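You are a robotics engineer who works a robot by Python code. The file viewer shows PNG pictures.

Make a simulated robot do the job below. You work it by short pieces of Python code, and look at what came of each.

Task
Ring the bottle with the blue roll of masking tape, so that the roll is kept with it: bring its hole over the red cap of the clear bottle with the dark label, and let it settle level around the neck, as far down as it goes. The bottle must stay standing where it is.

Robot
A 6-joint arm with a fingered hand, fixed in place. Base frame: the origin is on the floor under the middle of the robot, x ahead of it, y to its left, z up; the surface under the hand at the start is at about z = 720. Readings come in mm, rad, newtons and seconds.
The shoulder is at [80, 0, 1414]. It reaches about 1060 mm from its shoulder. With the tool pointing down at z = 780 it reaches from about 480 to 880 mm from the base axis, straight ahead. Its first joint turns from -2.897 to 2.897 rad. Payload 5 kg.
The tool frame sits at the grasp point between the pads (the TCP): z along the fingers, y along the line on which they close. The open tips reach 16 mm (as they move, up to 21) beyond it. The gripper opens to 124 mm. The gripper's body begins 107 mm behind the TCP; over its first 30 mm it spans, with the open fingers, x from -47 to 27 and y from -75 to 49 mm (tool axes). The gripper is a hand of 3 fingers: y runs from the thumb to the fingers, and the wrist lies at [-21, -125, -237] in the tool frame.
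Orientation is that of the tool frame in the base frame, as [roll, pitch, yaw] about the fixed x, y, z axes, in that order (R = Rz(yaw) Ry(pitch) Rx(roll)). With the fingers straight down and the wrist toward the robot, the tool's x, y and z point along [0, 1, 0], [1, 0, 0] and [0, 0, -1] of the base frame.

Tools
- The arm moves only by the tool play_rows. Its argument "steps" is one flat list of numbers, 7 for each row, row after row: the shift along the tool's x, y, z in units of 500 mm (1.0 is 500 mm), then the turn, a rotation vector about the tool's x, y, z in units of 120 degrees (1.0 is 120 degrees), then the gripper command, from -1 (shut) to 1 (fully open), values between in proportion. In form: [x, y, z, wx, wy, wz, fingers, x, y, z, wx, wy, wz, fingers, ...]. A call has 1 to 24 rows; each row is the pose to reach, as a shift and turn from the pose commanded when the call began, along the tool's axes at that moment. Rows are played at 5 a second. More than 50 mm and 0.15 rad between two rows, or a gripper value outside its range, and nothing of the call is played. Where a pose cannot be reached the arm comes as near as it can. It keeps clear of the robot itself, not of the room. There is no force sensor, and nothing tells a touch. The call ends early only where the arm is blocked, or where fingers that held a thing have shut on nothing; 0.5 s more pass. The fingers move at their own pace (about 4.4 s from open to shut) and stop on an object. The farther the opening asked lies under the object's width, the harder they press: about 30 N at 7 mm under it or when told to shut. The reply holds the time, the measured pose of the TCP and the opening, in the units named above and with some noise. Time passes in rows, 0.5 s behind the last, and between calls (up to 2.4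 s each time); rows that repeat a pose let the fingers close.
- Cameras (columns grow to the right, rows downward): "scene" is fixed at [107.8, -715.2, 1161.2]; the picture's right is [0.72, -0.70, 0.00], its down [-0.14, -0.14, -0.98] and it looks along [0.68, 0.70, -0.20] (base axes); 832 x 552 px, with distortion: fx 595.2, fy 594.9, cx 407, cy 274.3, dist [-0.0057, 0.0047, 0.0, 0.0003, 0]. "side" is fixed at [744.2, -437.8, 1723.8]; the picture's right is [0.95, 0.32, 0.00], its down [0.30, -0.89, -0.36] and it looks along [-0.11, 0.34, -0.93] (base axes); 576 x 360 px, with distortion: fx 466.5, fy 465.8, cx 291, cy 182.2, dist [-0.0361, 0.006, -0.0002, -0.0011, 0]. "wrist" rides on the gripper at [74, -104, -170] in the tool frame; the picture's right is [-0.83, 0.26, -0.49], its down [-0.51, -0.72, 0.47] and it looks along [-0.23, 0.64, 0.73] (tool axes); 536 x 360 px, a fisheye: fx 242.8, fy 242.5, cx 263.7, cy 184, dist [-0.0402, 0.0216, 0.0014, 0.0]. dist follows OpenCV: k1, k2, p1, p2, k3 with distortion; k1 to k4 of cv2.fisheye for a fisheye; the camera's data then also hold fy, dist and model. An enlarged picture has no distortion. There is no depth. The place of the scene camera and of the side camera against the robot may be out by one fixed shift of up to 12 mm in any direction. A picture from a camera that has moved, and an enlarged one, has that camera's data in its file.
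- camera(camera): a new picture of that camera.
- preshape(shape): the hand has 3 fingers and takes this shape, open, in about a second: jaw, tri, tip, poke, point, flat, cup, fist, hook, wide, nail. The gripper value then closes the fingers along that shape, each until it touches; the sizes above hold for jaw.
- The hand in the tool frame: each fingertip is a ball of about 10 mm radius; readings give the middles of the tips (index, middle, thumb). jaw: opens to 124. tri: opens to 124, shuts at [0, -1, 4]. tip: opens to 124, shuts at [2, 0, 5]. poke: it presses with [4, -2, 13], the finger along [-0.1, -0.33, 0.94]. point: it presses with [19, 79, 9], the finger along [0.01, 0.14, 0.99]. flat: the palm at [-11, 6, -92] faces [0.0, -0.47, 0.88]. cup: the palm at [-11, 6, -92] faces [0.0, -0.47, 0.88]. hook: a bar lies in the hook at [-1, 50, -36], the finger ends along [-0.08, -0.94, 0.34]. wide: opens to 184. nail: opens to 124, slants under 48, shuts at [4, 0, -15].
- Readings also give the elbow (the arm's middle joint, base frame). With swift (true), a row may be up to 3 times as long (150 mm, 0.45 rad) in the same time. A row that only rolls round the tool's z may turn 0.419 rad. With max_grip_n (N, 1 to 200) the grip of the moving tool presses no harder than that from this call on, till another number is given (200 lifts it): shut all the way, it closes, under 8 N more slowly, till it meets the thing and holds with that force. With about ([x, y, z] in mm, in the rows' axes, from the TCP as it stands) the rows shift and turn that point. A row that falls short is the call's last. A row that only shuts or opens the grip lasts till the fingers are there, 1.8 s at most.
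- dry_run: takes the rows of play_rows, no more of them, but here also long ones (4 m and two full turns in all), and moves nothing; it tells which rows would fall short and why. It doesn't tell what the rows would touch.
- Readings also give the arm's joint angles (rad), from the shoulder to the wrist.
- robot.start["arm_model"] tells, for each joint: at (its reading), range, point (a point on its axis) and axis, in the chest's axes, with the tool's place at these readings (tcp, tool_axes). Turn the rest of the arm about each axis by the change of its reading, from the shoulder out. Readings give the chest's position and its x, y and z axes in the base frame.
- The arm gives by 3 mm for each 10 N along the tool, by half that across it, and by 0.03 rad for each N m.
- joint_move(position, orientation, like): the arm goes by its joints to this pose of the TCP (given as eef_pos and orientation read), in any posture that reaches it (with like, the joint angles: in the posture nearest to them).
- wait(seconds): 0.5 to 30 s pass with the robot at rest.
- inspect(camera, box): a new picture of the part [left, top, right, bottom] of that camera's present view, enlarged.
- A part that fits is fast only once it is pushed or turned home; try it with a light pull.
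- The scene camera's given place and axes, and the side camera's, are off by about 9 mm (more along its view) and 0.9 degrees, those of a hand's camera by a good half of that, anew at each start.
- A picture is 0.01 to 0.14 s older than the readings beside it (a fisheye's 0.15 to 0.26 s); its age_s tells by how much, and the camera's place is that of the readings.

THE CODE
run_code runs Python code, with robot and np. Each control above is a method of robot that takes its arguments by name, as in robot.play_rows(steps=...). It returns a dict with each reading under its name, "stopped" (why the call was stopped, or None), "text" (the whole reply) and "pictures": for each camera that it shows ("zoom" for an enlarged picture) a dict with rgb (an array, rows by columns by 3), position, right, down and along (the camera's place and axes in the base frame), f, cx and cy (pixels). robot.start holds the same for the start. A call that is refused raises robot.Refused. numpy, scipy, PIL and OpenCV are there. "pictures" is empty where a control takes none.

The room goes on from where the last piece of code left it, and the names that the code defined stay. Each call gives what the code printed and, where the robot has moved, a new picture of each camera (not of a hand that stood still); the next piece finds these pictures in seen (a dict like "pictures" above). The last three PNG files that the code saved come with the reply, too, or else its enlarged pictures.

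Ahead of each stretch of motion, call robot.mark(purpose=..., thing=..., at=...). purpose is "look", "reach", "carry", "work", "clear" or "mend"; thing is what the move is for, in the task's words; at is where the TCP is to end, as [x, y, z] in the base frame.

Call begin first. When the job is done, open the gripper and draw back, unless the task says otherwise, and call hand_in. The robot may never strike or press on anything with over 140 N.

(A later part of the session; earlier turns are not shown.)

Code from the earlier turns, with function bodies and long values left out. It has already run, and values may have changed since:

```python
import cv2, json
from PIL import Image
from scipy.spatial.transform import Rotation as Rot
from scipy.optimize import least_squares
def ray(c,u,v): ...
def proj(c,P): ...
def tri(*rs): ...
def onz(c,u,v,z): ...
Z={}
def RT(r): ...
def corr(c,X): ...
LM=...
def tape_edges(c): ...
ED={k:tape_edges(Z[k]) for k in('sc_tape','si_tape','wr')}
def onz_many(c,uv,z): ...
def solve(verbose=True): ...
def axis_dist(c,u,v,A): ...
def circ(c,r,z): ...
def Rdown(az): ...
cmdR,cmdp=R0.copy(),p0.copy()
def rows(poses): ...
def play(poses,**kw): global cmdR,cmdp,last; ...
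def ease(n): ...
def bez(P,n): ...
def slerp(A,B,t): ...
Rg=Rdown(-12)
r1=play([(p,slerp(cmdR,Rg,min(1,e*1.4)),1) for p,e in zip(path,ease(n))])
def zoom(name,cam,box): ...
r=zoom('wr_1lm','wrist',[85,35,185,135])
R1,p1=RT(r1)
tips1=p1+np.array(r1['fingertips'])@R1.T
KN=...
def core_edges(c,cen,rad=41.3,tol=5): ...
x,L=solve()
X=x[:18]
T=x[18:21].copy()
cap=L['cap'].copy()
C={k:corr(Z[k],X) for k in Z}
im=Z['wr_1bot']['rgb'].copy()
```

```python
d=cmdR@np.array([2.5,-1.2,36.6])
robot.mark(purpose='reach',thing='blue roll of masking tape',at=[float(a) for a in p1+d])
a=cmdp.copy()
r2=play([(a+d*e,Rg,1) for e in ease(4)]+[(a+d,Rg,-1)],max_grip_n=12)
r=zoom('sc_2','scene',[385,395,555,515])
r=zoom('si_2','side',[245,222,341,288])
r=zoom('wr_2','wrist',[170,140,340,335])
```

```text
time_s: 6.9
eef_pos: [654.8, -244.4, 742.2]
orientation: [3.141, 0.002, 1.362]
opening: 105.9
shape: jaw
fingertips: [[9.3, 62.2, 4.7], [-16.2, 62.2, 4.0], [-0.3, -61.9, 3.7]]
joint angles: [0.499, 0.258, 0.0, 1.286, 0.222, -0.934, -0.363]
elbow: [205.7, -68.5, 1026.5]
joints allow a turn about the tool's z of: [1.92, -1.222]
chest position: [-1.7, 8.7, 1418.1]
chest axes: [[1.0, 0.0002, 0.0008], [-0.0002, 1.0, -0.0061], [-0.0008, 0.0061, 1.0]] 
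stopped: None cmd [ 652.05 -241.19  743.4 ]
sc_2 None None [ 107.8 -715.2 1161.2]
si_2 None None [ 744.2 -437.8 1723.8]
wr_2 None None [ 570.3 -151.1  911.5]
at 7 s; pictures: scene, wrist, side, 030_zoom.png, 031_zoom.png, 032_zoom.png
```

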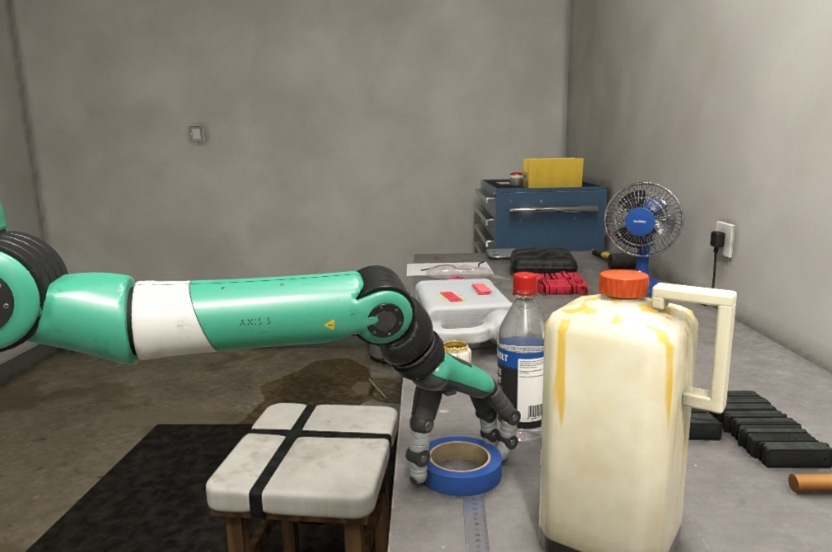

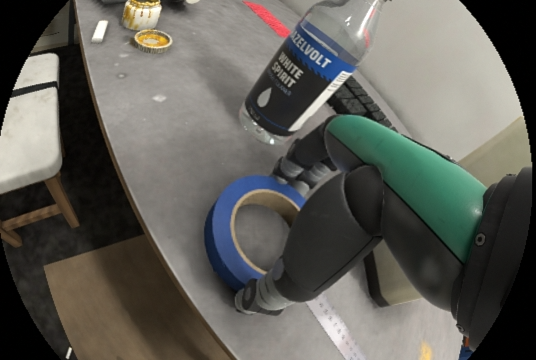

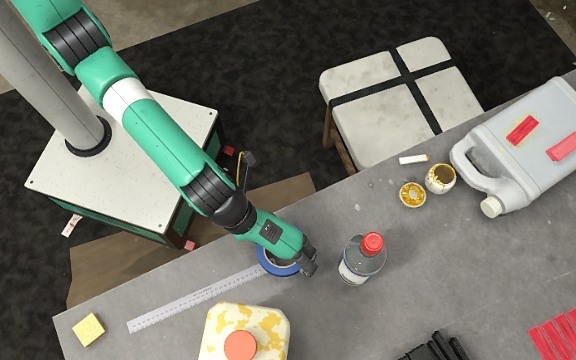

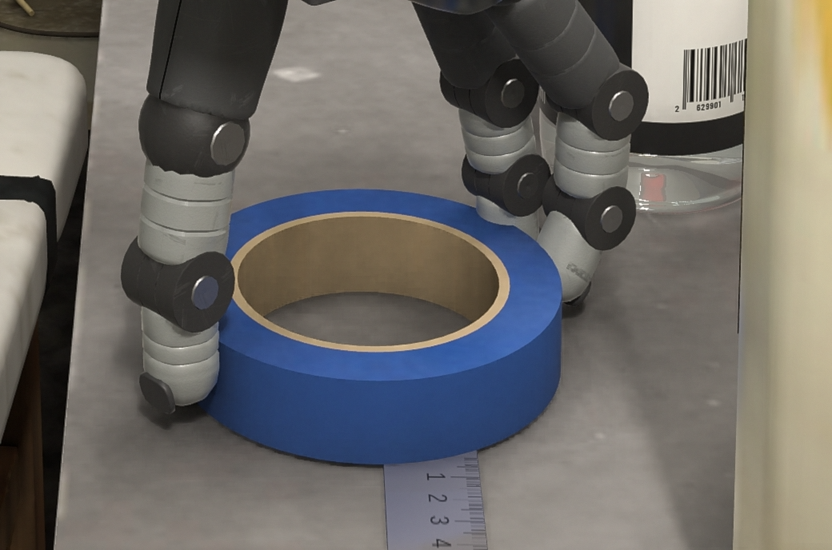

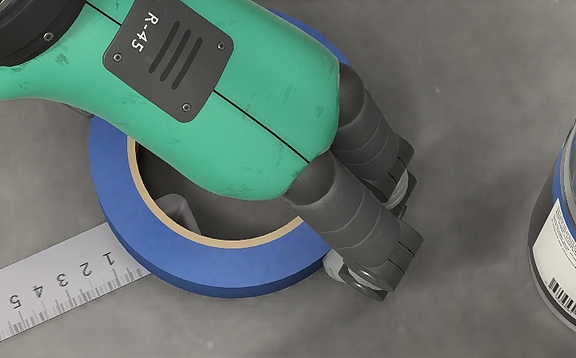

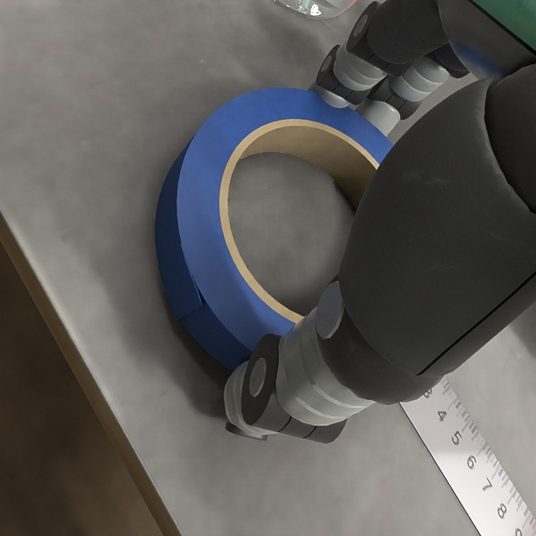

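```python
def fit_ring(keys,cen,tol=5,show=True):
    Cc={k:corr(Z[k],X) for k in keys}
    E={k:core_edges(Z[k],np.array(cen),tol=tol) for k in keys}
    E={k:e for k,e in E.items() if len(e)>30}
    def res(q,sep=False):
        n=np.array([q[3],q[4],1]);n/=np.linalg.norm(n);out={}
        for k,e in E.items():
            c=Cc[k];e=e[np.linspace(0,len(e)-1,60).astype(int)]
            d=((e[:,0]-c['cx'])/c['f'])[:,None]*c['right']+((e[:,1]-c['cy'])/c['f'])[:,None]*c['down']+c['along']
            P=c['position']+d*(((q[:3]-c['position'])@n)/(d@n))[:,None]
            out[k]=np.linalg.norm(P-q[:3],axis=1)-41.37
        return out if sep else np.concatenate(list(out.values()))
    s=least_squares(res,np.r_[cen,0,0],loss='soft_l1',f_scale=0.5)
    if show: print(keys,'centre',s.x[:3],'tilt deg',np.degrees(s.x[3:]),{k:(len(E[k]),round(float(np.median(abs(v))),2)) for k,v in res(s.x,True).items()})
    return s.x
R2,p2=RT(r2)
q=fit_ring(['sc_2','si_2','wr_2'],T); print(R2.T@(q[:3]-p2))
q1=fit_ring(['sc_2','si_2'],T); q2=fit_ring(['wr_2'],T); q0=fit_ring(['sc_tape','si_tape'],T)
off=q[:3]-cmdp; print('ring top minus commanded',off)
over=np.r_[cap[:2],cap[2]+24+14]-off
n=18
path=bez([cmdp,cmdp+[0,0,170],cmdp+[-10,0,330],over+[-50,-4,60],over+[0,0,50],over],n)
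for p in path:
    c=p+off; print(c, 'bottom over cap',round(c[2]-24-cap[2]),'gap fingers to axis',round(np.linalg.norm(c[:2]-cap[:2])-85))
print(np.linalg.norm(np.diff(np.r_[[cmdp],path],axis=0),axis=1).max())
```

```text
['sc_2', 'si_2', 'wr_2'] centre [ 657.29 -244.65  745.57] tilt deg [0.2  0.51] {'sc_2': (547, 0.15), 'si_2': (229, 0.42), 'wr_2': (315, 0.46)}
[ 0.26  2.49 -3.37]
['sc_2', 'si_2'] centre [ 657.37 -245.04  745.77] tilt deg [0.29 0.4 ] {'sc_2': (547, 0.18), 'si_2': (229, 0.15)}
['wr_2'] centre [ 656.73 -244.03  746.  ] tilt deg [0.24 0.81] {'wr_2': (315, 0.09)}
['sc_tape', 'si_tape'] centre [ 654.27 -244.24  745.5 ] tilt deg [-0.1   0.85] {'sc_tape': (844, 0.12), 'si_tape': (596, 0.1)}
ring top minus commanded [ 5.24 -3.46  2.17]
[ 657.28 -244.65  748.81] bottom over cap -242 gap fingers to axis 72
[ 657.27 -244.65  758.42] bottom over cap -232 gap fingers to axis 72
[ 657.22 -244.65  774.12] bottom over cap -217 gap fingers to axis 72
[ 657.2  -244.64  795.43] bottom over cap -195 gap fingers to axis 72
[ 657.39 -244.6   821.7 ] bottom over cap -169 gap fingers to axis 72
[ 658.17 -244.49  852.12] bottom over cap -139 gap fingers to axis 71
[ 660.21 -244.28  885.73] bottom over cap -105 gap fingers to axis 69
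[ 664.46 -243.89  921.35] bottom over cap -69 gap fingers to axis 65
[ 672.27 -243.22  957.5 ] bottom over cap -33 gap fingers to axis 57
[ 685.42 -242.15  992.01] bottom over cap 1 gap fingers to axis 44
[ 705.66 -240.54 1021.44] bottom over cap 31 gap fingers to axis 23
[ 732.72 -238.44 1041.01] bottom over cap 50 gap fingers to axis -4
[ 762.08 -236.18 1047.84] bottom over cap 57 gap fingers to axis -33
[ 787.72 -234.21 1043.41] bottom over cap 53 gap fingers to axis -59
[ 804.91 -232.89 1031.26] bottom over cap 41 gap fingers to axis -76
[ 812.05 -232.33 1017.43] bottom over cap 27 gap fingers to axis -83
[ 813.52 -232.21 1007.95] bottom over cap 17 gap fingers to axis -85
[ 813.61 -232.2  1004.71] bottom over cap 14 gap fingers to axis -85
36.98771555110658
at 7 s; pictures: none, as the robot has not moved
```

```python
robot.mark(purpose='carry',thing='blue roll of masking tape',at=[float(cap[0]-2.5),float(cap[1]),898.])
r3=play([(p,Rg,-1) for p in path])
r=zoom('sc_3','scene',[465,215,595,315])
r=zoom('si_3','side',[320,205,430,285])
r=zoom('wr_3','wrist',[170,150,340,350])
```

```text
time_s: 10.8
eef_pos: [811.7, -230.0, 1001.1]
orientation: [-3.141, 0.0, 1.362]
opening: 103.9
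shape: jaw
fingertips: [[9.3, 62.2, 4.7], [-16.0, 61.3, 4.7], [-0.3, -61.9, 3.7]]
joint angles: [0.367, 0.695, 0.0, 1.29, 0.101, -1.349, -0.145]
elbow: [355.2, -106.4, 1122.1]
joints allow a turn about the tool's z of: [1.571, -1.047]
chest position: [-1.5, 8.7, 1418.1]
chest axes: [[1.0, 0.0002, 0.0007], [-0.0002, 1.0, -0.006], [-0.0007, 0.006, 1.0]] 
stopped: None cmd [ 808.37 -228.74 1002.54]
sc_3 None None [ 107.8 -715.2 1161.2]
si_3 None None [ 744.2 -437.8 1723.8]
wr_3 None None [ 726.5 -137.  1170.1]
at 11 s; pictures: scene, wrist, side, 035_zoom.png, 036_zoom.png, 037_zoom.png
```

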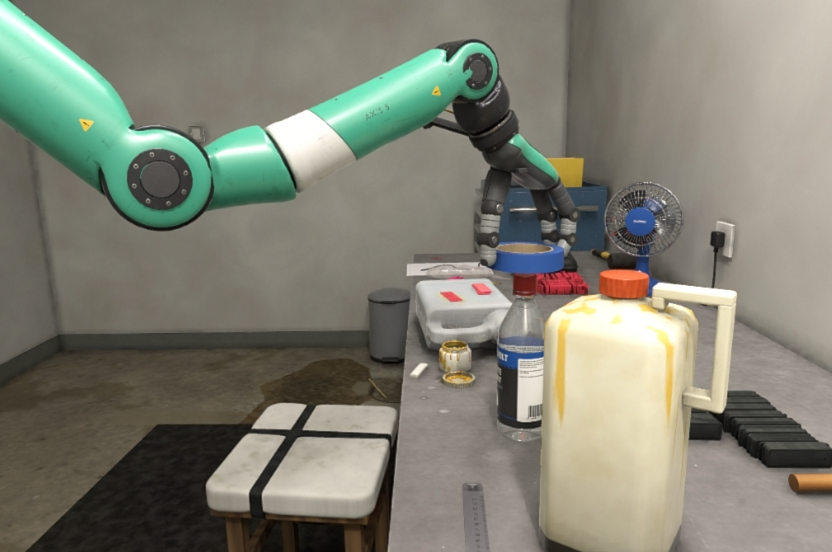

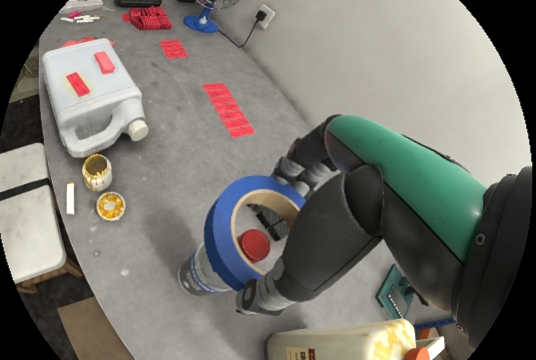

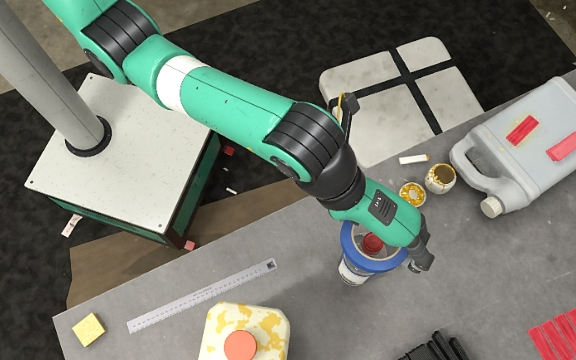

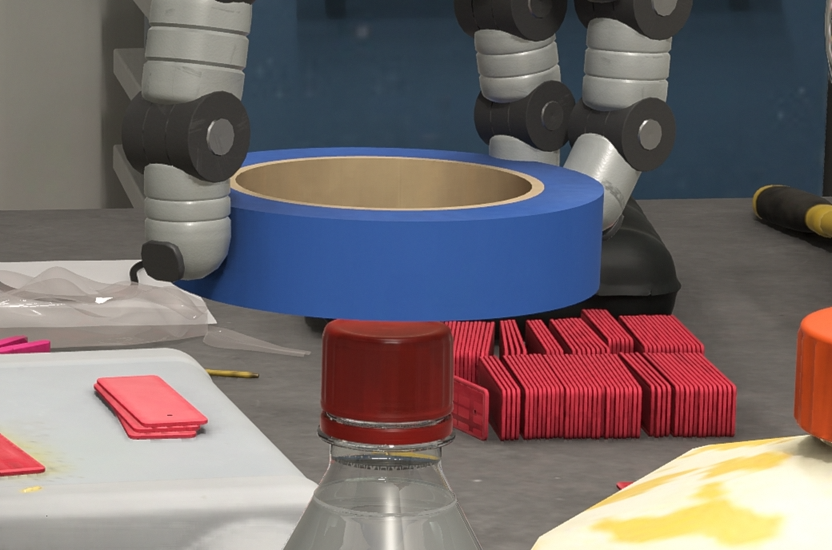

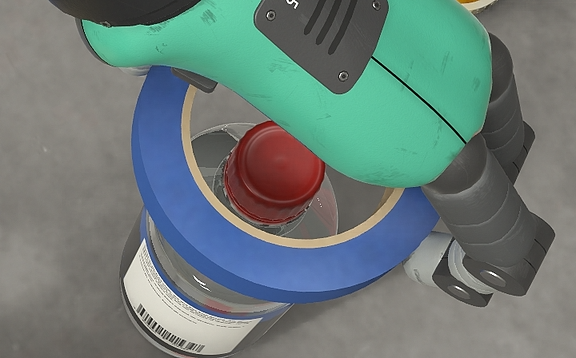

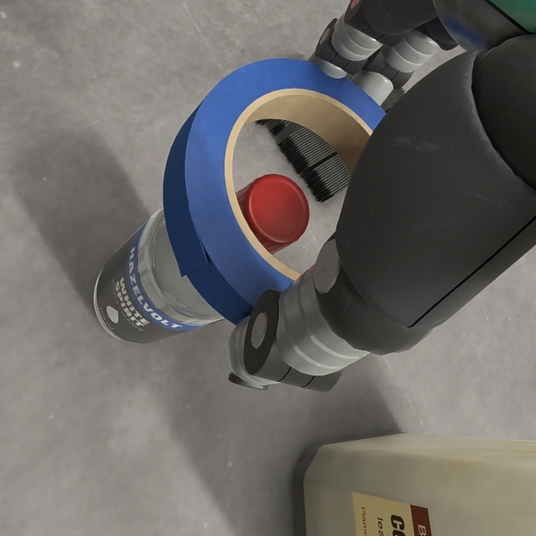

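```python
R3,p3=RT(r3)
c3=cmdp+off
qa=fit_ring(['sc_3','si_3','wr_3'],c3,tol=7); qb=fit_ring(['sc_3','si_3'],c3,tol=7); qc=fit_ring(['wr_3'],c3,tol=7)
C={k:corr(Z[k],X) for k in Z}
print('cap in wrist',onz(C['wr_3'],277.5,208,cap[2]-1),'cap',cap)
# the bottle's profile from both silhouettes in the earlier wrist picture
big=cv2.resize(Z['wr_1bot']['rgb'][100:420,110:390],None,fx=3,fy=3,interpolation=cv2.INTER_CUBIC)
for r_,z in[(38.1,890),(38.1,880),(38.1,870),(38.1,860),(38.1,840)]:
    for p in proj(C['wr_1bot'],circ(cap,r_,z)): cv2.circle(big,(int(round((p[0]-110)*3+1)),int(round((p[1]-100)*3+1))),1,(255,255,0),-1)
Image.fromarray(big).save('b.png')
def draw_ring(k,q,fn):
    im=Z[k]['rgb'].copy(); n=np.array([q[3],q[4],1]);n/=np.linalg.norm(n)
    M=Rot.align_vectors([n],[[0,0,1]])[0].as_matrix()
    for r_,z in[(56.2,0),(41.4,0),(56.2,-24)]:
        for p in proj(corr(Z[k],X),q[:3]+circ([0,0],r_,z)@M.T): cv2.circle(im,tuple(int(round(a)) for a in p),1,(255,255,0),-1)
    Image.fromarray(im).save(fn)
draw_ring('sc_3',qa,'a.png')
```

```text
['sc_3', 'si_3', 'wr_3'] centre [ 812.04 -230.06 1005.4 ] tilt deg [-0.11 -0.6 ] {'sc_3': (430, 0.27), 'si_3': (306, 0.35), 'wr_3': (294, 0.82)}
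['sc_3', 'si_3'] centre [ 812.42 -230.4  1005.39] tilt deg [-0.13 -0.59] {'sc_3': (430, 0.18), 'si_3': (306, 0.07)}
['wr_3'] centre [ 812.58 -230.1  1003.13] tilt deg [-0.61 -0.42] {'wr_3': (294, 0.09)}
cap in wrist [ 812.02 -230.75  965.71] cap [ 813.61 -232.2   966.71]
at 11 s; pictures: b.png, a.png
```

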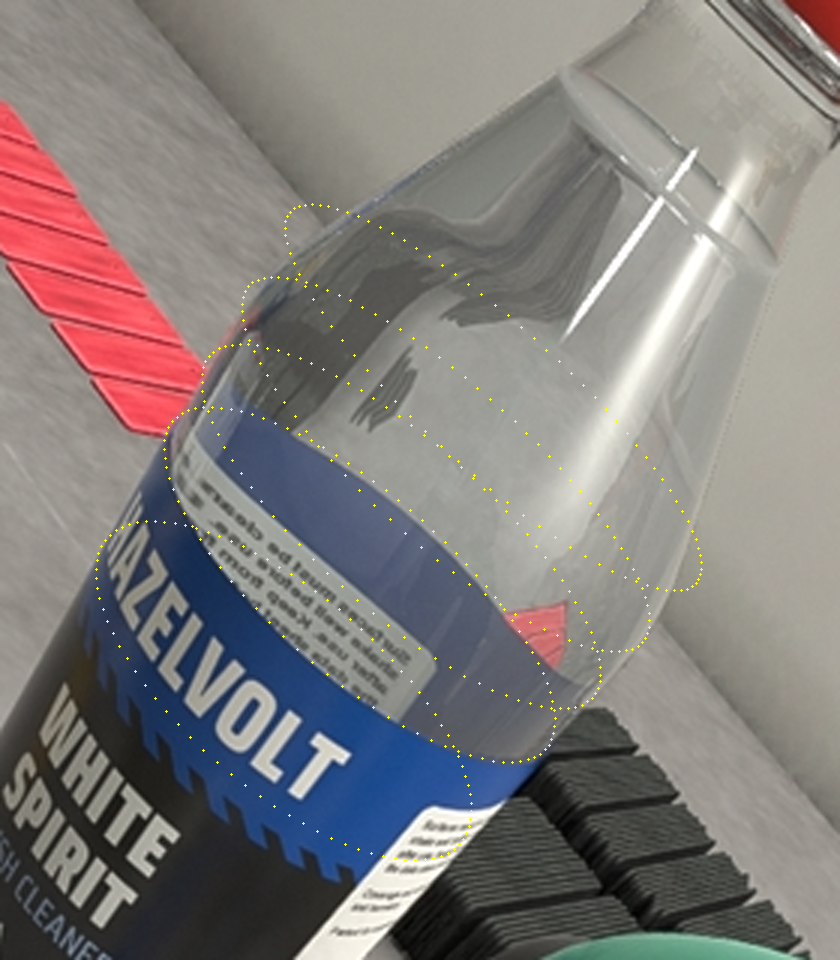

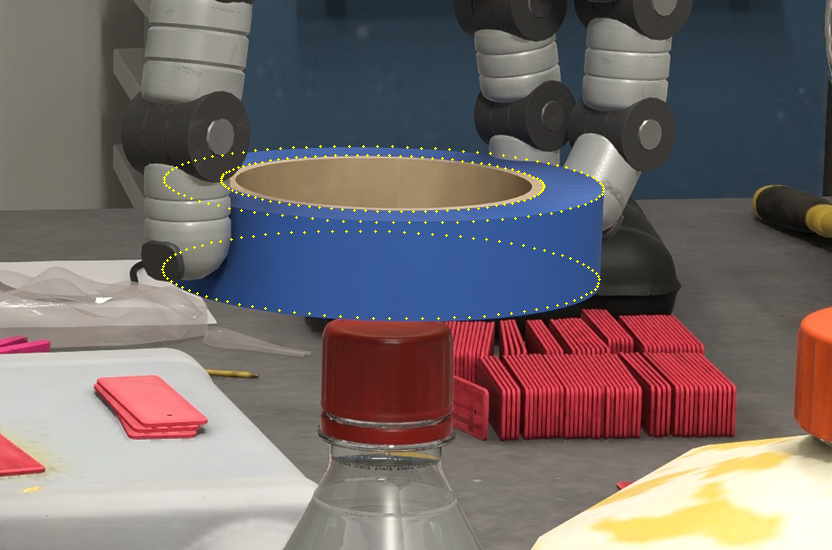

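```python
robot.mark(purpose='carry',thing='blue roll of masking tape, over the red cap of the bottle',at=[812.7,-231.8,896.])
a=cmdp.copy(); d=np.array([1.0,-1.9,-93.5])
r4=play([(a+d*e,Rg,-1) for e in ease(8)])
r=zoom('sc_4','scene',[465,262,595,362])
r=zoom('si_4','side',[320,210,430,290])
r=zoom('wr_4','wrist',[170,140,350,335])
c4=qb[:3]+d
qa=fit_ring(['sc_4','si_4','wr_4'],c4,tol=6); qb=fit_ring(['sc_4','si_4'],c4,tol=6); qc=fit_ring(['wr_4'],c4,tol=6); print(cap)
```

```text
time_s: 12.7
eef_pos: [809.8, -231.4, 907.1]
orientation: [-3.141, 0.0, 1.362]
opening: 104.2
shape: jaw
fingertips: [[9.3, 62.2, 4.7], [-16.0, 61.3, 4.7], [-0.1, -62.7, 3.9]]
joint angles: [0.37, 0.639, 0.0, 1.131, 0.112, -1.138, -0.173]
elbow: [340.9, -100.0, 1105.6]
joints allow a turn about the tool's z of: [1.396, -0.873]
chest position: [-1.6, 8.7, 1418.1]
chest axes: [[1.0, 0.0002, 0.0007], [-0.0002, 1.0, -0.0061], [-0.0007, 0.0061, 1.0]] 
stopped: None cmd [ 809.37 -230.64  909.04]
sc_4 None None [ 107.8 -715.2 1161.2]
si_4 None None [ 744.2 -437.8 1723.8]
wr_4 None None [ 725.1 -139.8 1076.1]
['sc_4', 'si_4', 'wr_4'] centre [ 810.61 -233.05  911.33] tilt deg [0.31 0.09] {'sc_4': (382, 0.28), 'si_4': (247, 0.26), 'wr_4': (266, 0.73)}
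['sc_4', 'si_4'] centre [ 810.86 -233.43  911.39] tilt deg [0.27 0.03] {'sc_4': (382, 0.15), 'si_4': (247, 0.08)}
['wr_4'] centre [ 810.44 -232.58  910.54] tilt deg [0.49 0.31] {'wr_4': (266, 0.07)}
[ 813.61 -232.2   966.71]
at 13 s; pictures: scene, wrist, side, 040_zoom.png, 041_zoom.png, 042_zoom.png
```

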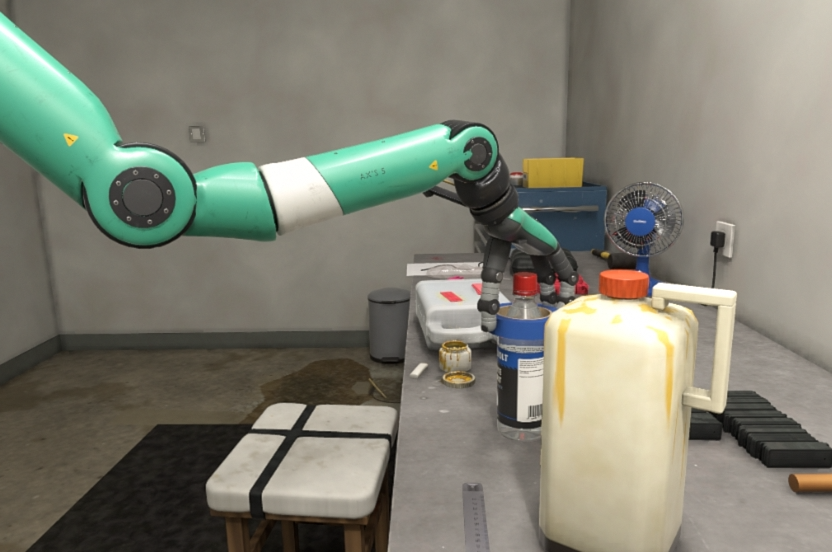

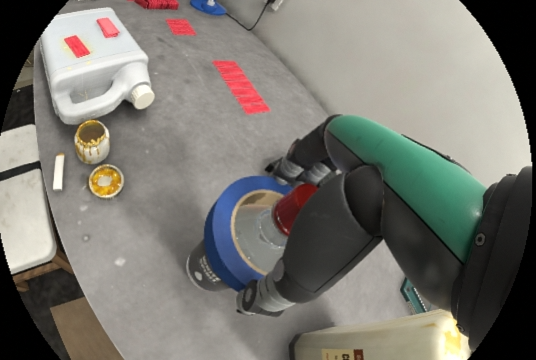

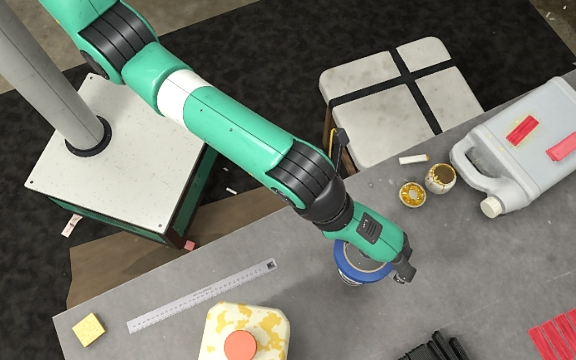

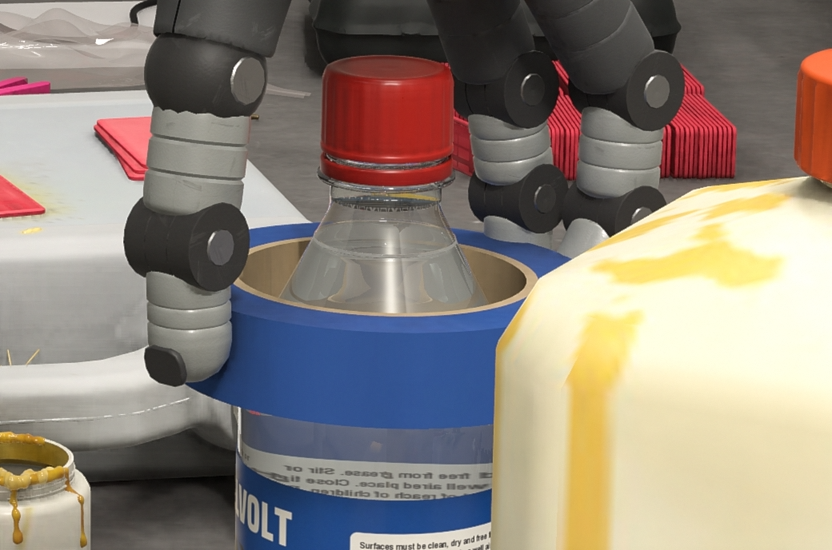

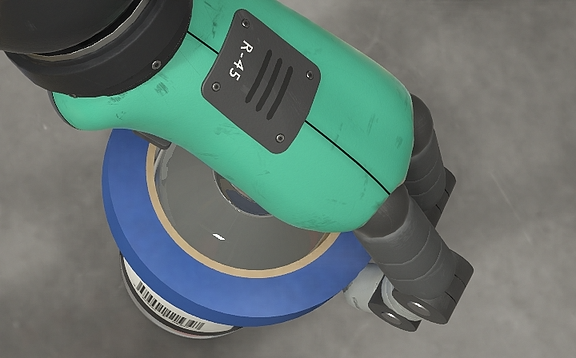

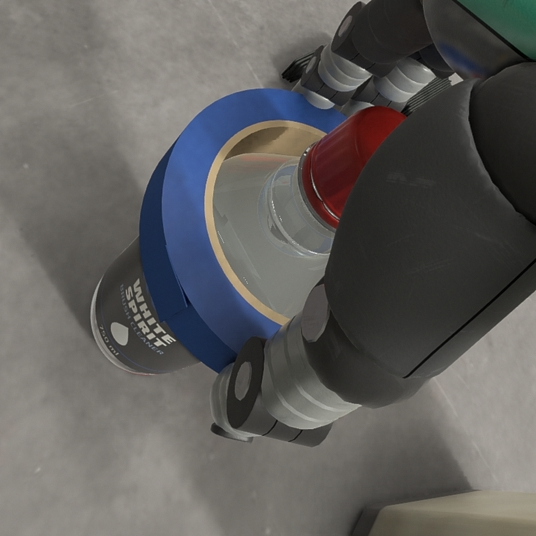

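```python
def cap_edges(k,zs=(950,955,960)):
    c=corr(Z[k],X); im=c['rgb'].astype(float); out=[]
    for z in zs:
        u0,v=proj(c,[cap[0],cap[1],z])[0]; v=int(round(v))
        row=im[v]; red=(row[:,0]>1.8*row[:,1])&(row[:,0]>50)
        w=int(22*c['f']/np.linalg.norm(cap-c['position']))
        us=np.where(red[int(u0)-w:int(u0)])[0]
        out.append(axis_dist(c,int(u0)-w+us[0],v,cap)[0])
    return np.array(out)
print(cap_edges('sc_bot'),cap_edges('sc_3'),cap_edges('sc_4'))
r=zoom('sc_4b','scene',[460,205,600,305])
r=zoom('wr_4b','wrist',[240,150,340,250])
im=Z['wr_4b']['rgb'].copy()
cc=corr(Z['wr_4b'],X)
for r_,z in[(17,cap[2]-2),(17.5,937.7),(18.5,920)]:
    for p in proj(cc,circ(cap+(qc[:3]-qb[:3]),r_,z+qc[2]-qb[2])): cv2.circle(im,tuple(int(round(a)) for a in p),1,(255,255,0),-1)
Image.fromarray(im).save('b.png'); Image.fromarray(Z['sc_4b']['rgb']).save('a.png')
```

```text
[16.5 16.6 16.7] [16.6 16.4 16.5] [16.6 16.4 16.5]
sc_4b None None [ 107.8 -715.2 1161.2]
wr_4b None None [ 725.1 -139.8 1076.1]
at 13 s; pictures: b.png, a.png
```

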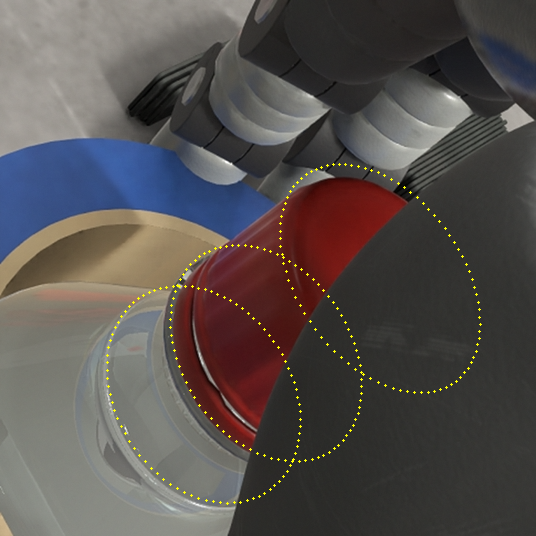

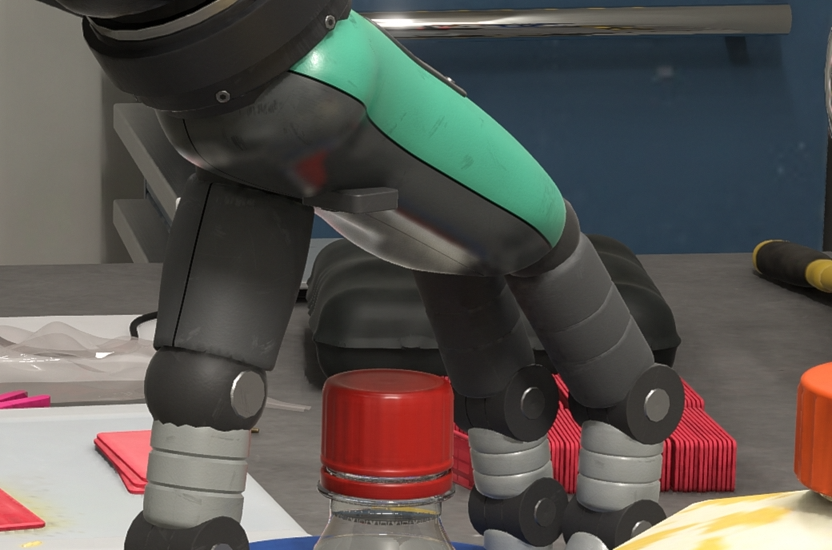

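```python
a=cmdp.copy()
r5=play([(a+np.array(d_),Rg,-1) for d_ in ([1.8,0.8,-2.5],[2.6,1.1,-6],[2.6,1.1,-9],[2.6,1.1,-10.5])])
r=zoom('sc_5','scene',[465,262,595,362])
r=zoom('si_5','side',[320,210,430,290])
r=zoom('wr_5','wrist',[170,140,350,335])
c5=qb[:3]+[2.6,1.1,-10.5]
qa=fit_ring(['sc_5','si_5','wr_5'],c5,tol=6); qb=fit_ring(['sc_5','si_5'],c5,tol=6); qc=fit_ring(['wr_5'],c5,tol=6); print(cap,cap_edges('sc_5'))
```

```text
time_s: 14.0
eef_pos: [814.5, -233.0, 896.9]
orientation: [-3.141, 0.0, 1.362]
opening: 104.2
shape: jaw
fingertips: [[9.3, 62.2, 4.7], [-16.0, 61.3, 4.7], [-0.1, -62.7, 3.9]]
joint angles: [0.368, 0.646, 0.0, 1.093, 0.112, -1.103, -0.173]
elbow: [340.9, -100.1, 1105.2]
joints allow a turn about the tool's z of: [1.396, -0.873]
chest position: [-1.6, 8.7, 1418.1]
chest axes: [[1.0, 0.0002, 0.0008], [-0.0002, 1.0, -0.0061], [-0.0008, 0.0061, 1.0]] 
stopped: None cmd [ 811.97 -229.54  898.54]
sc_5 None None [ 107.8 -715.2 1161.2]
si_5 None None [ 744.2 -437.8 1723.8]
wr_5 None None [ 728.6 -139.3 1066.2]
['sc_5', 'si_5', 'wr_5'] centre [ 814.43 -232.54  901.3 ] tilt deg [0.38 0.13] {'sc_5': (297, 0.19), 'si_5': (251, 0.29), 'wr_5': (295, 0.83)}
['sc_5', 'si_5'] centre [ 814.83 -232.86  901.36] tilt deg [0.21 0.08] {'sc_5': (297, 0.14), 'si_5': (251, 0.11)}
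['wr_5'] centre [ 814.2  -232.29  900.29] tilt deg [0.41 0.6 ] {'wr_5': (295, 0.08)}
[ 813.61 -232.2   966.71] [16.6 16.4 16.2]
at 14 s; pictures: scene, wrist, side, 047_zoom.png, 048_zoom.png, 049_zoom.png
```

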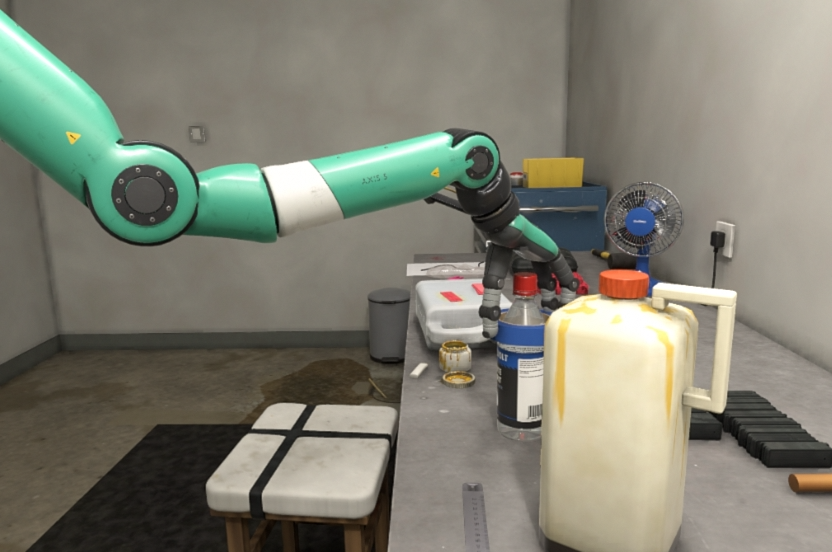

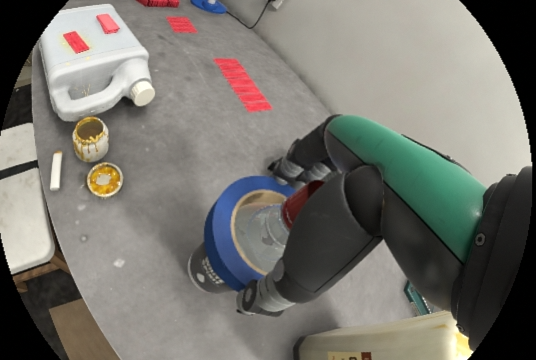

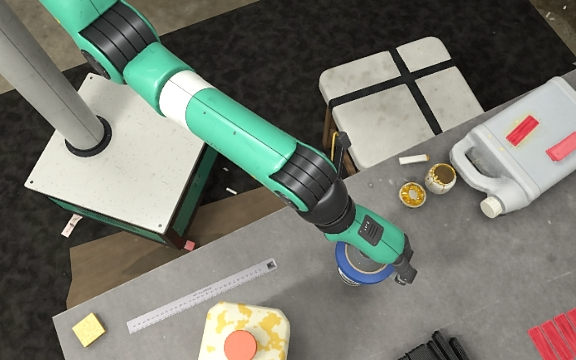

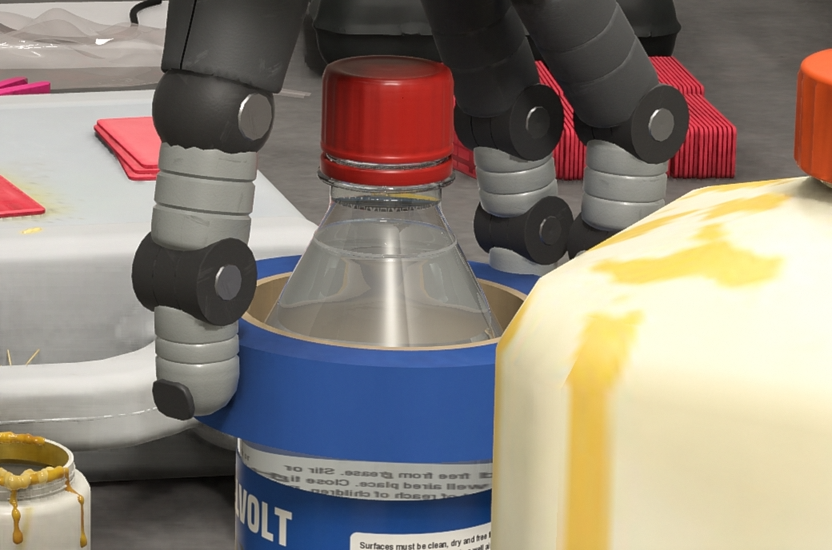

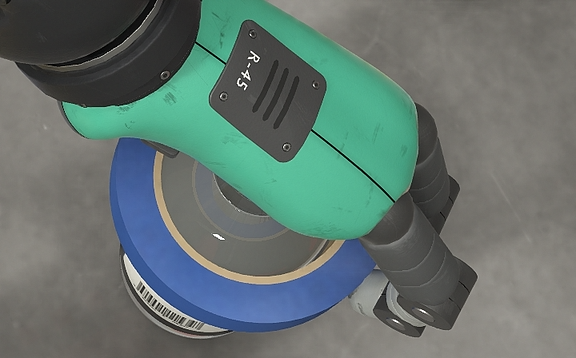

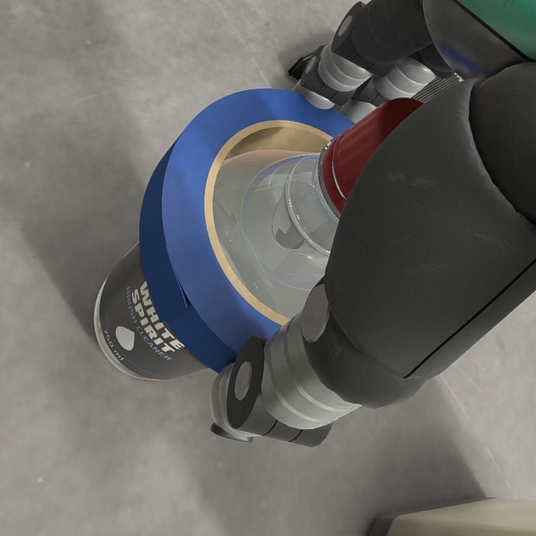

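```python
a=cmdp.copy()
r6=play([(a+np.array(d_),Rg,-1) for d_ in ([-0.6,0.3,-2],[-0.8,0.4,-4])])
r=zoom('sc_6','scene',[465,262,595,362])
r=zoom('si_6','side',[320,210,430,290])
r=zoom('wr_6','wrist',[170,140,350,335])
c6=qb[:3]+[-0.8,0.4,-3]
qb=fit_ring(['sc_6','si_6'],c6,tol=6); qc=fit_ring(['wr_6'],c6,tol=6); print(cap,cap_edges('sc_6'))
```

```text
time_s: 14.9
eef_pos: [811.6, -230.2, 892.7]
orientation: [-3.141, 0.002, 1.362]
opening: 103.6
shape: jaw
fingertips: [[8.2, 61.5, 4.7], [-16.0, 61.3, 4.7], [1.6, -63.3, 4.5]]
joint angles: [0.367, 0.642, 0.0, 1.087, 0.112, -1.094, -0.173]
elbow: [341.4, -100.9, 1103.5]
joints allow a turn about the tool's z of: [1.396, -0.873]
chest position: [-1.6, 8.7, 1418.1]
chest axes: [[1.0, 0.0002, 0.0007], [-0.0002, 1.0, -0.0061], [-0.0007, 0.0061, 1.0]] 
stopped: None cmd [ 811.17 -229.14  894.54]
sc_6 None None [ 107.8 -715.2 1161.2]
si_6 None None [ 744.2 -437.8 1723.8]
wr_6 None None [ 727.6 -137.4 1062.2]
['sc_6', 'si_6'] centre [ 814.41 -231.9   897.58] tilt deg [-0.17 -0.34] {'sc_6': (298, 0.22), 'si_6': (236, 0.1)}
['wr_6'] centre [ 813.14 -230.36  895.74] tilt deg [-0.22 -0.07] {'wr_6': (258, 0.08)}
[ 813.61 -232.2   966.71] [16.6 16.4 16.5]
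at 15 s; pictures: scene, wrist, side, 052_zoom.png, 053_zoom.png, 054_zoom.png
```

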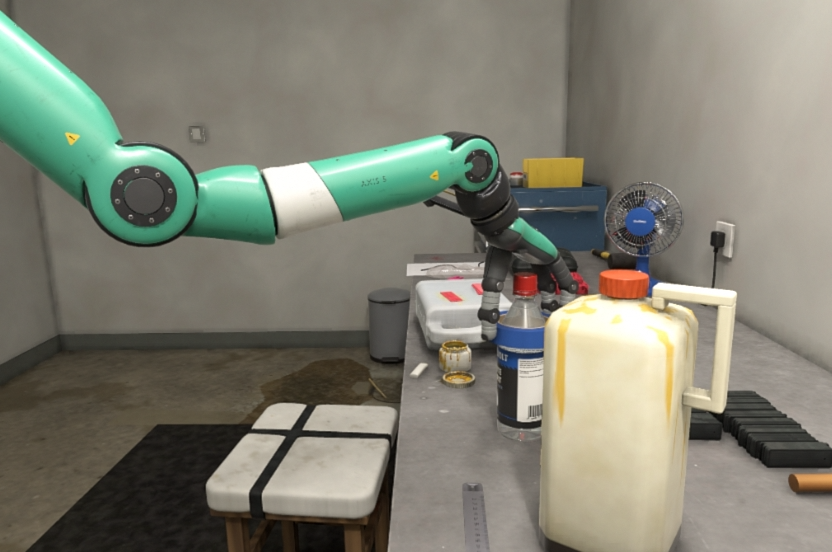

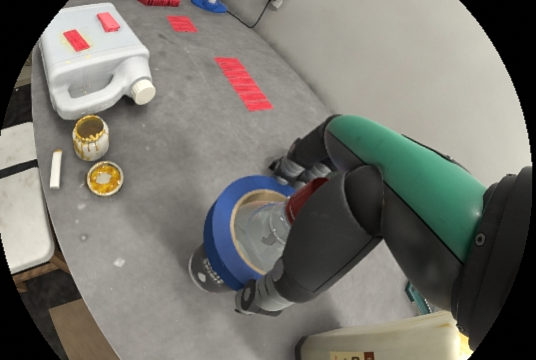

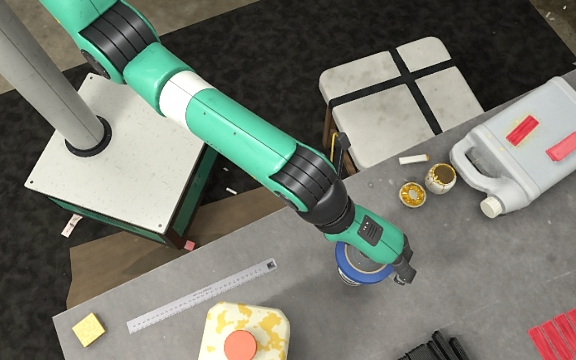

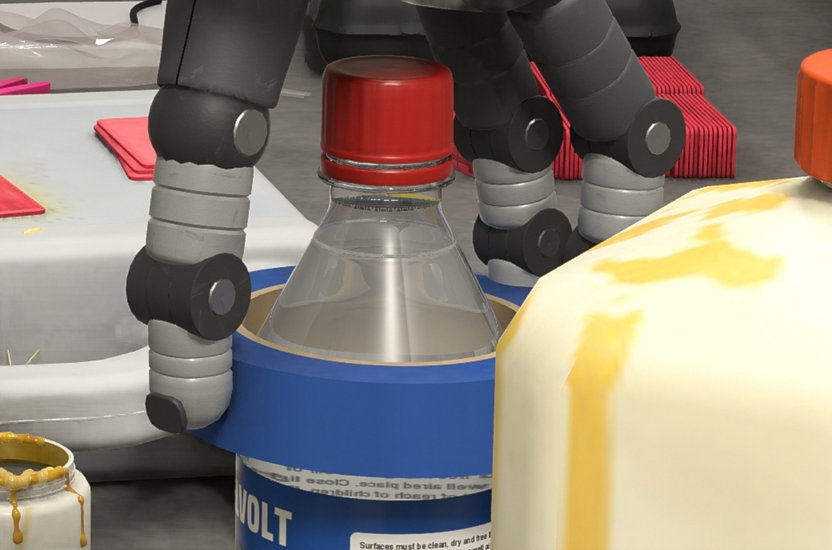

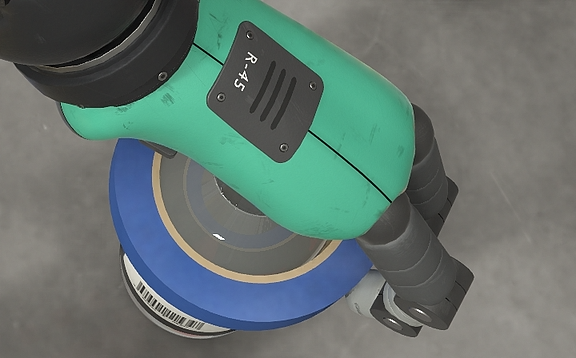

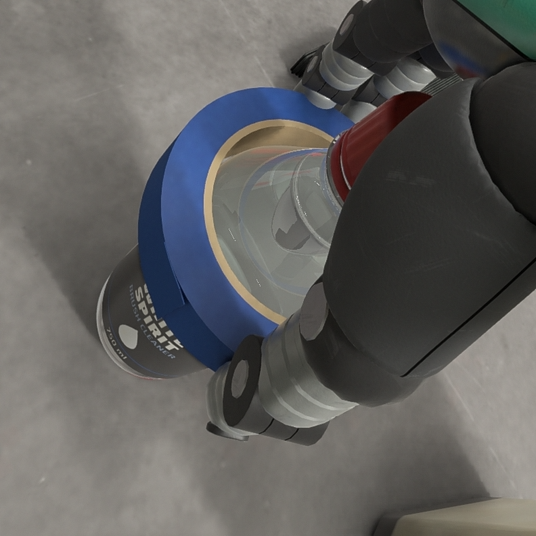

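```python
robot.mark(purpose='clear',thing='blue roll of masking tape',at=[772.,-200.,1088.])
r7=play([(cmdp.copy(),Rg,1)])
r=zoom('sc_7','scene',[465,262,595,362])
r=zoom('si_7','side',[320,210,430,290])
r=zoom('wr_7','wrist',[170,140,350,335])
try:
    q7=fit_ring(['sc_7','si_7'],qb[:3],tol=6); print(cap,cap_edges('sc_7'))
except Exception as e: print(e)
```

```text
time_s: 16.2
eef_pos: [811.7, -230.1, 893.2]
orientation: [-3.141, 0.002, 1.362]
opening: 121.3
shape: jaw
fingertips: [[8.6, 70.8, 3.7], [-15.1, 71.7, 4.9], [0.4, -72.6, 2.3]]
joint angles: [0.367, 0.642, 0.0, 1.087, 0.112, -1.096, -0.173]
elbow: [341.4, -100.9, 1103.5]
joints allow a turn about the tool's z of: [1.396, -0.873]
chest position: [-1.6, 8.7, 1418.1]
chest axes: [[1.0, 0.0002, 0.0008], [-0.0002, 1.0, -0.0061], [-0.0008, 0.0061, 1.0]] 
stopped: None cmd [ 811.17 -229.14  894.54]
sc_7 None None [ 107.8 -715.2 1161.2]
si_7 None None [ 744.2 -437.8 1723.8]
wr_7 None None [ 727.6 -137.3 1062.7]
need at least one array to concatenate
at 16 s; pictures: scene, wrist, side, 057_zoom.png, 058_zoom.png, 059_zoom.png
```

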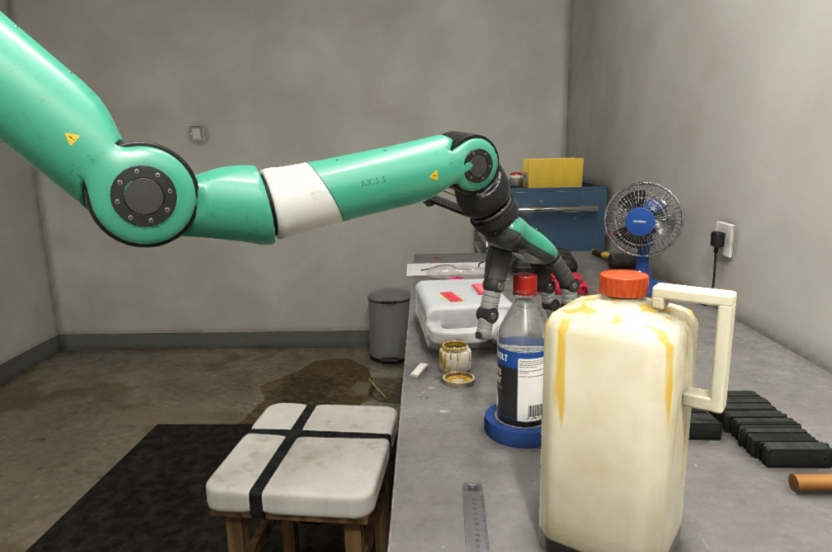

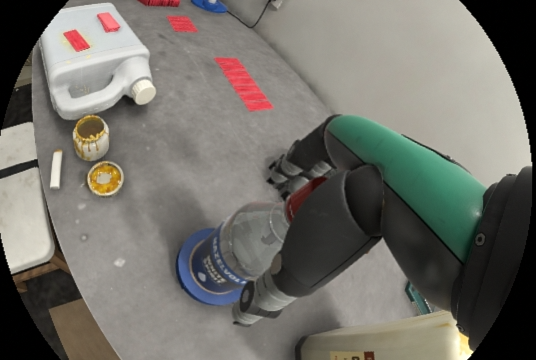

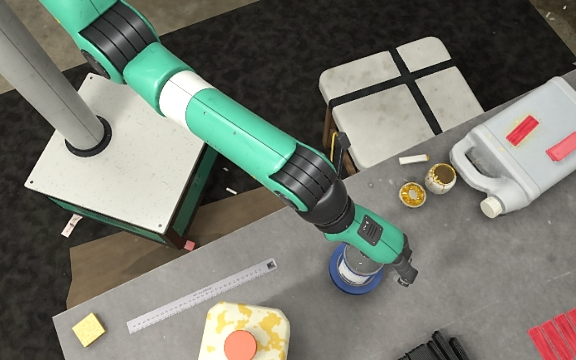

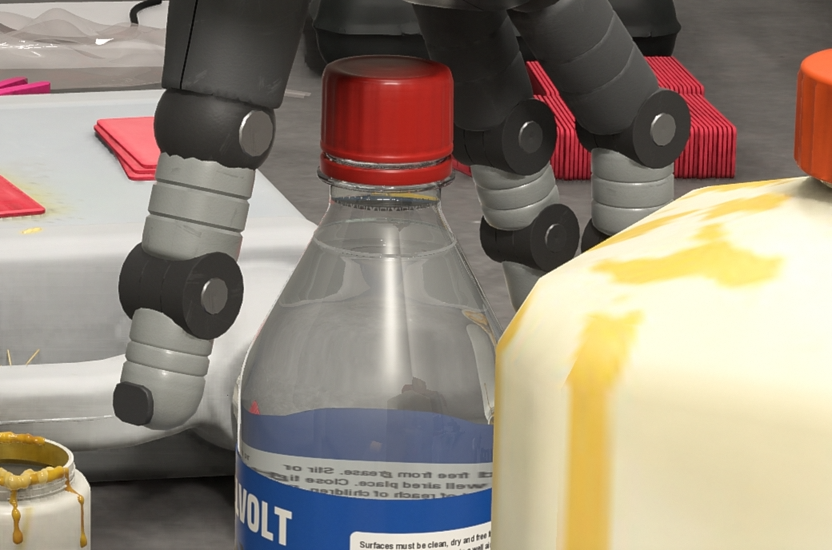

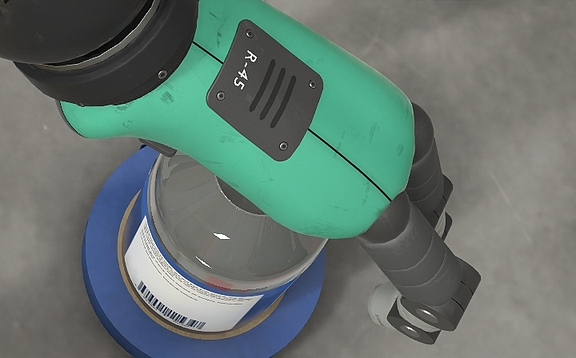

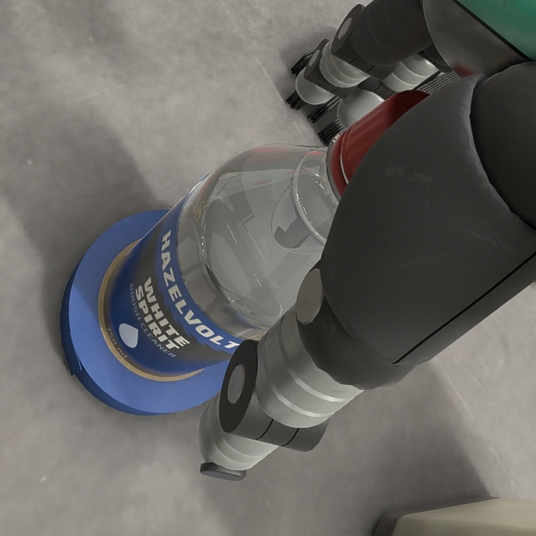

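```python
end=np.array([772.,-200.,1088.])
robot.mark(purpose='clear',thing='blue roll of masking tape and bottle',at=[float(a) for a in end])
path=bez([cmdp,cmdp+[0,0,90],cmdp+[0,0,150],end],10)
r8=play([(p,Rg,1) for p in path])
r=zoom('sc_8','scene',[420,260,620,465])
r=zoom('si_8','side',[305,222,420,305])
r=zoom('wr_8','wrist',[160,220,290,340])
q8=fit_ring(['sc_8','si_8','wr_8'],[cap[0],cap[1],744],tol=6)
print('cap',cap,cap_edges('sc_8'),'table',x[22])
```

```text
time_s: 18.5
eef_pos: [773.5, -202.0, 1086.4]
orientation: [3.137, 0.002, 1.363]
opening: 117.1
shape: jaw
fingertips: [[8.3, 71.8, 4.2], [-15.1, 71.7, 4.9], [0.4, -72.6, 2.3]]
joint angles: [0.347, 0.679, 0.0, 1.574, 0.087, -1.613, -0.103]
elbow: [354.1, -102.3, 1115.1]
joints allow a turn about the tool's z of: [1.571, -1.571]
chest position: [-1.7, 8.8, 1418.1]
chest axes: [[1.0, 0.0002, 0.0009], [-0.0002, 1.0, -0.0062], [-0.0009, 0.0062, 1.0]] 
stopped: None cmd [ 772. -200. 1088.]
sc_8 None None [ 107.8 -715.2 1161.2]
si_8 None None [ 744.2 -437.8 1723.8]
wr_8 None None [ 686.2 -109.1 1256.9]
['sc_8', 'si_8', 'wr_8'] centre [ 814.87 -234.49  745.9 ] tilt deg [-1.26 12.33] {'si_8': (125, 0.29), 'wr_8': (74, 0.18)}
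cap [ 813.61 -232.2   966.71] [16.5 16.6 16.7] table 719.518570306053
at 19 s; pictures: scene, wrist, side, 062_zoom.png, 063_zoom.png, 064_zoom.png
```

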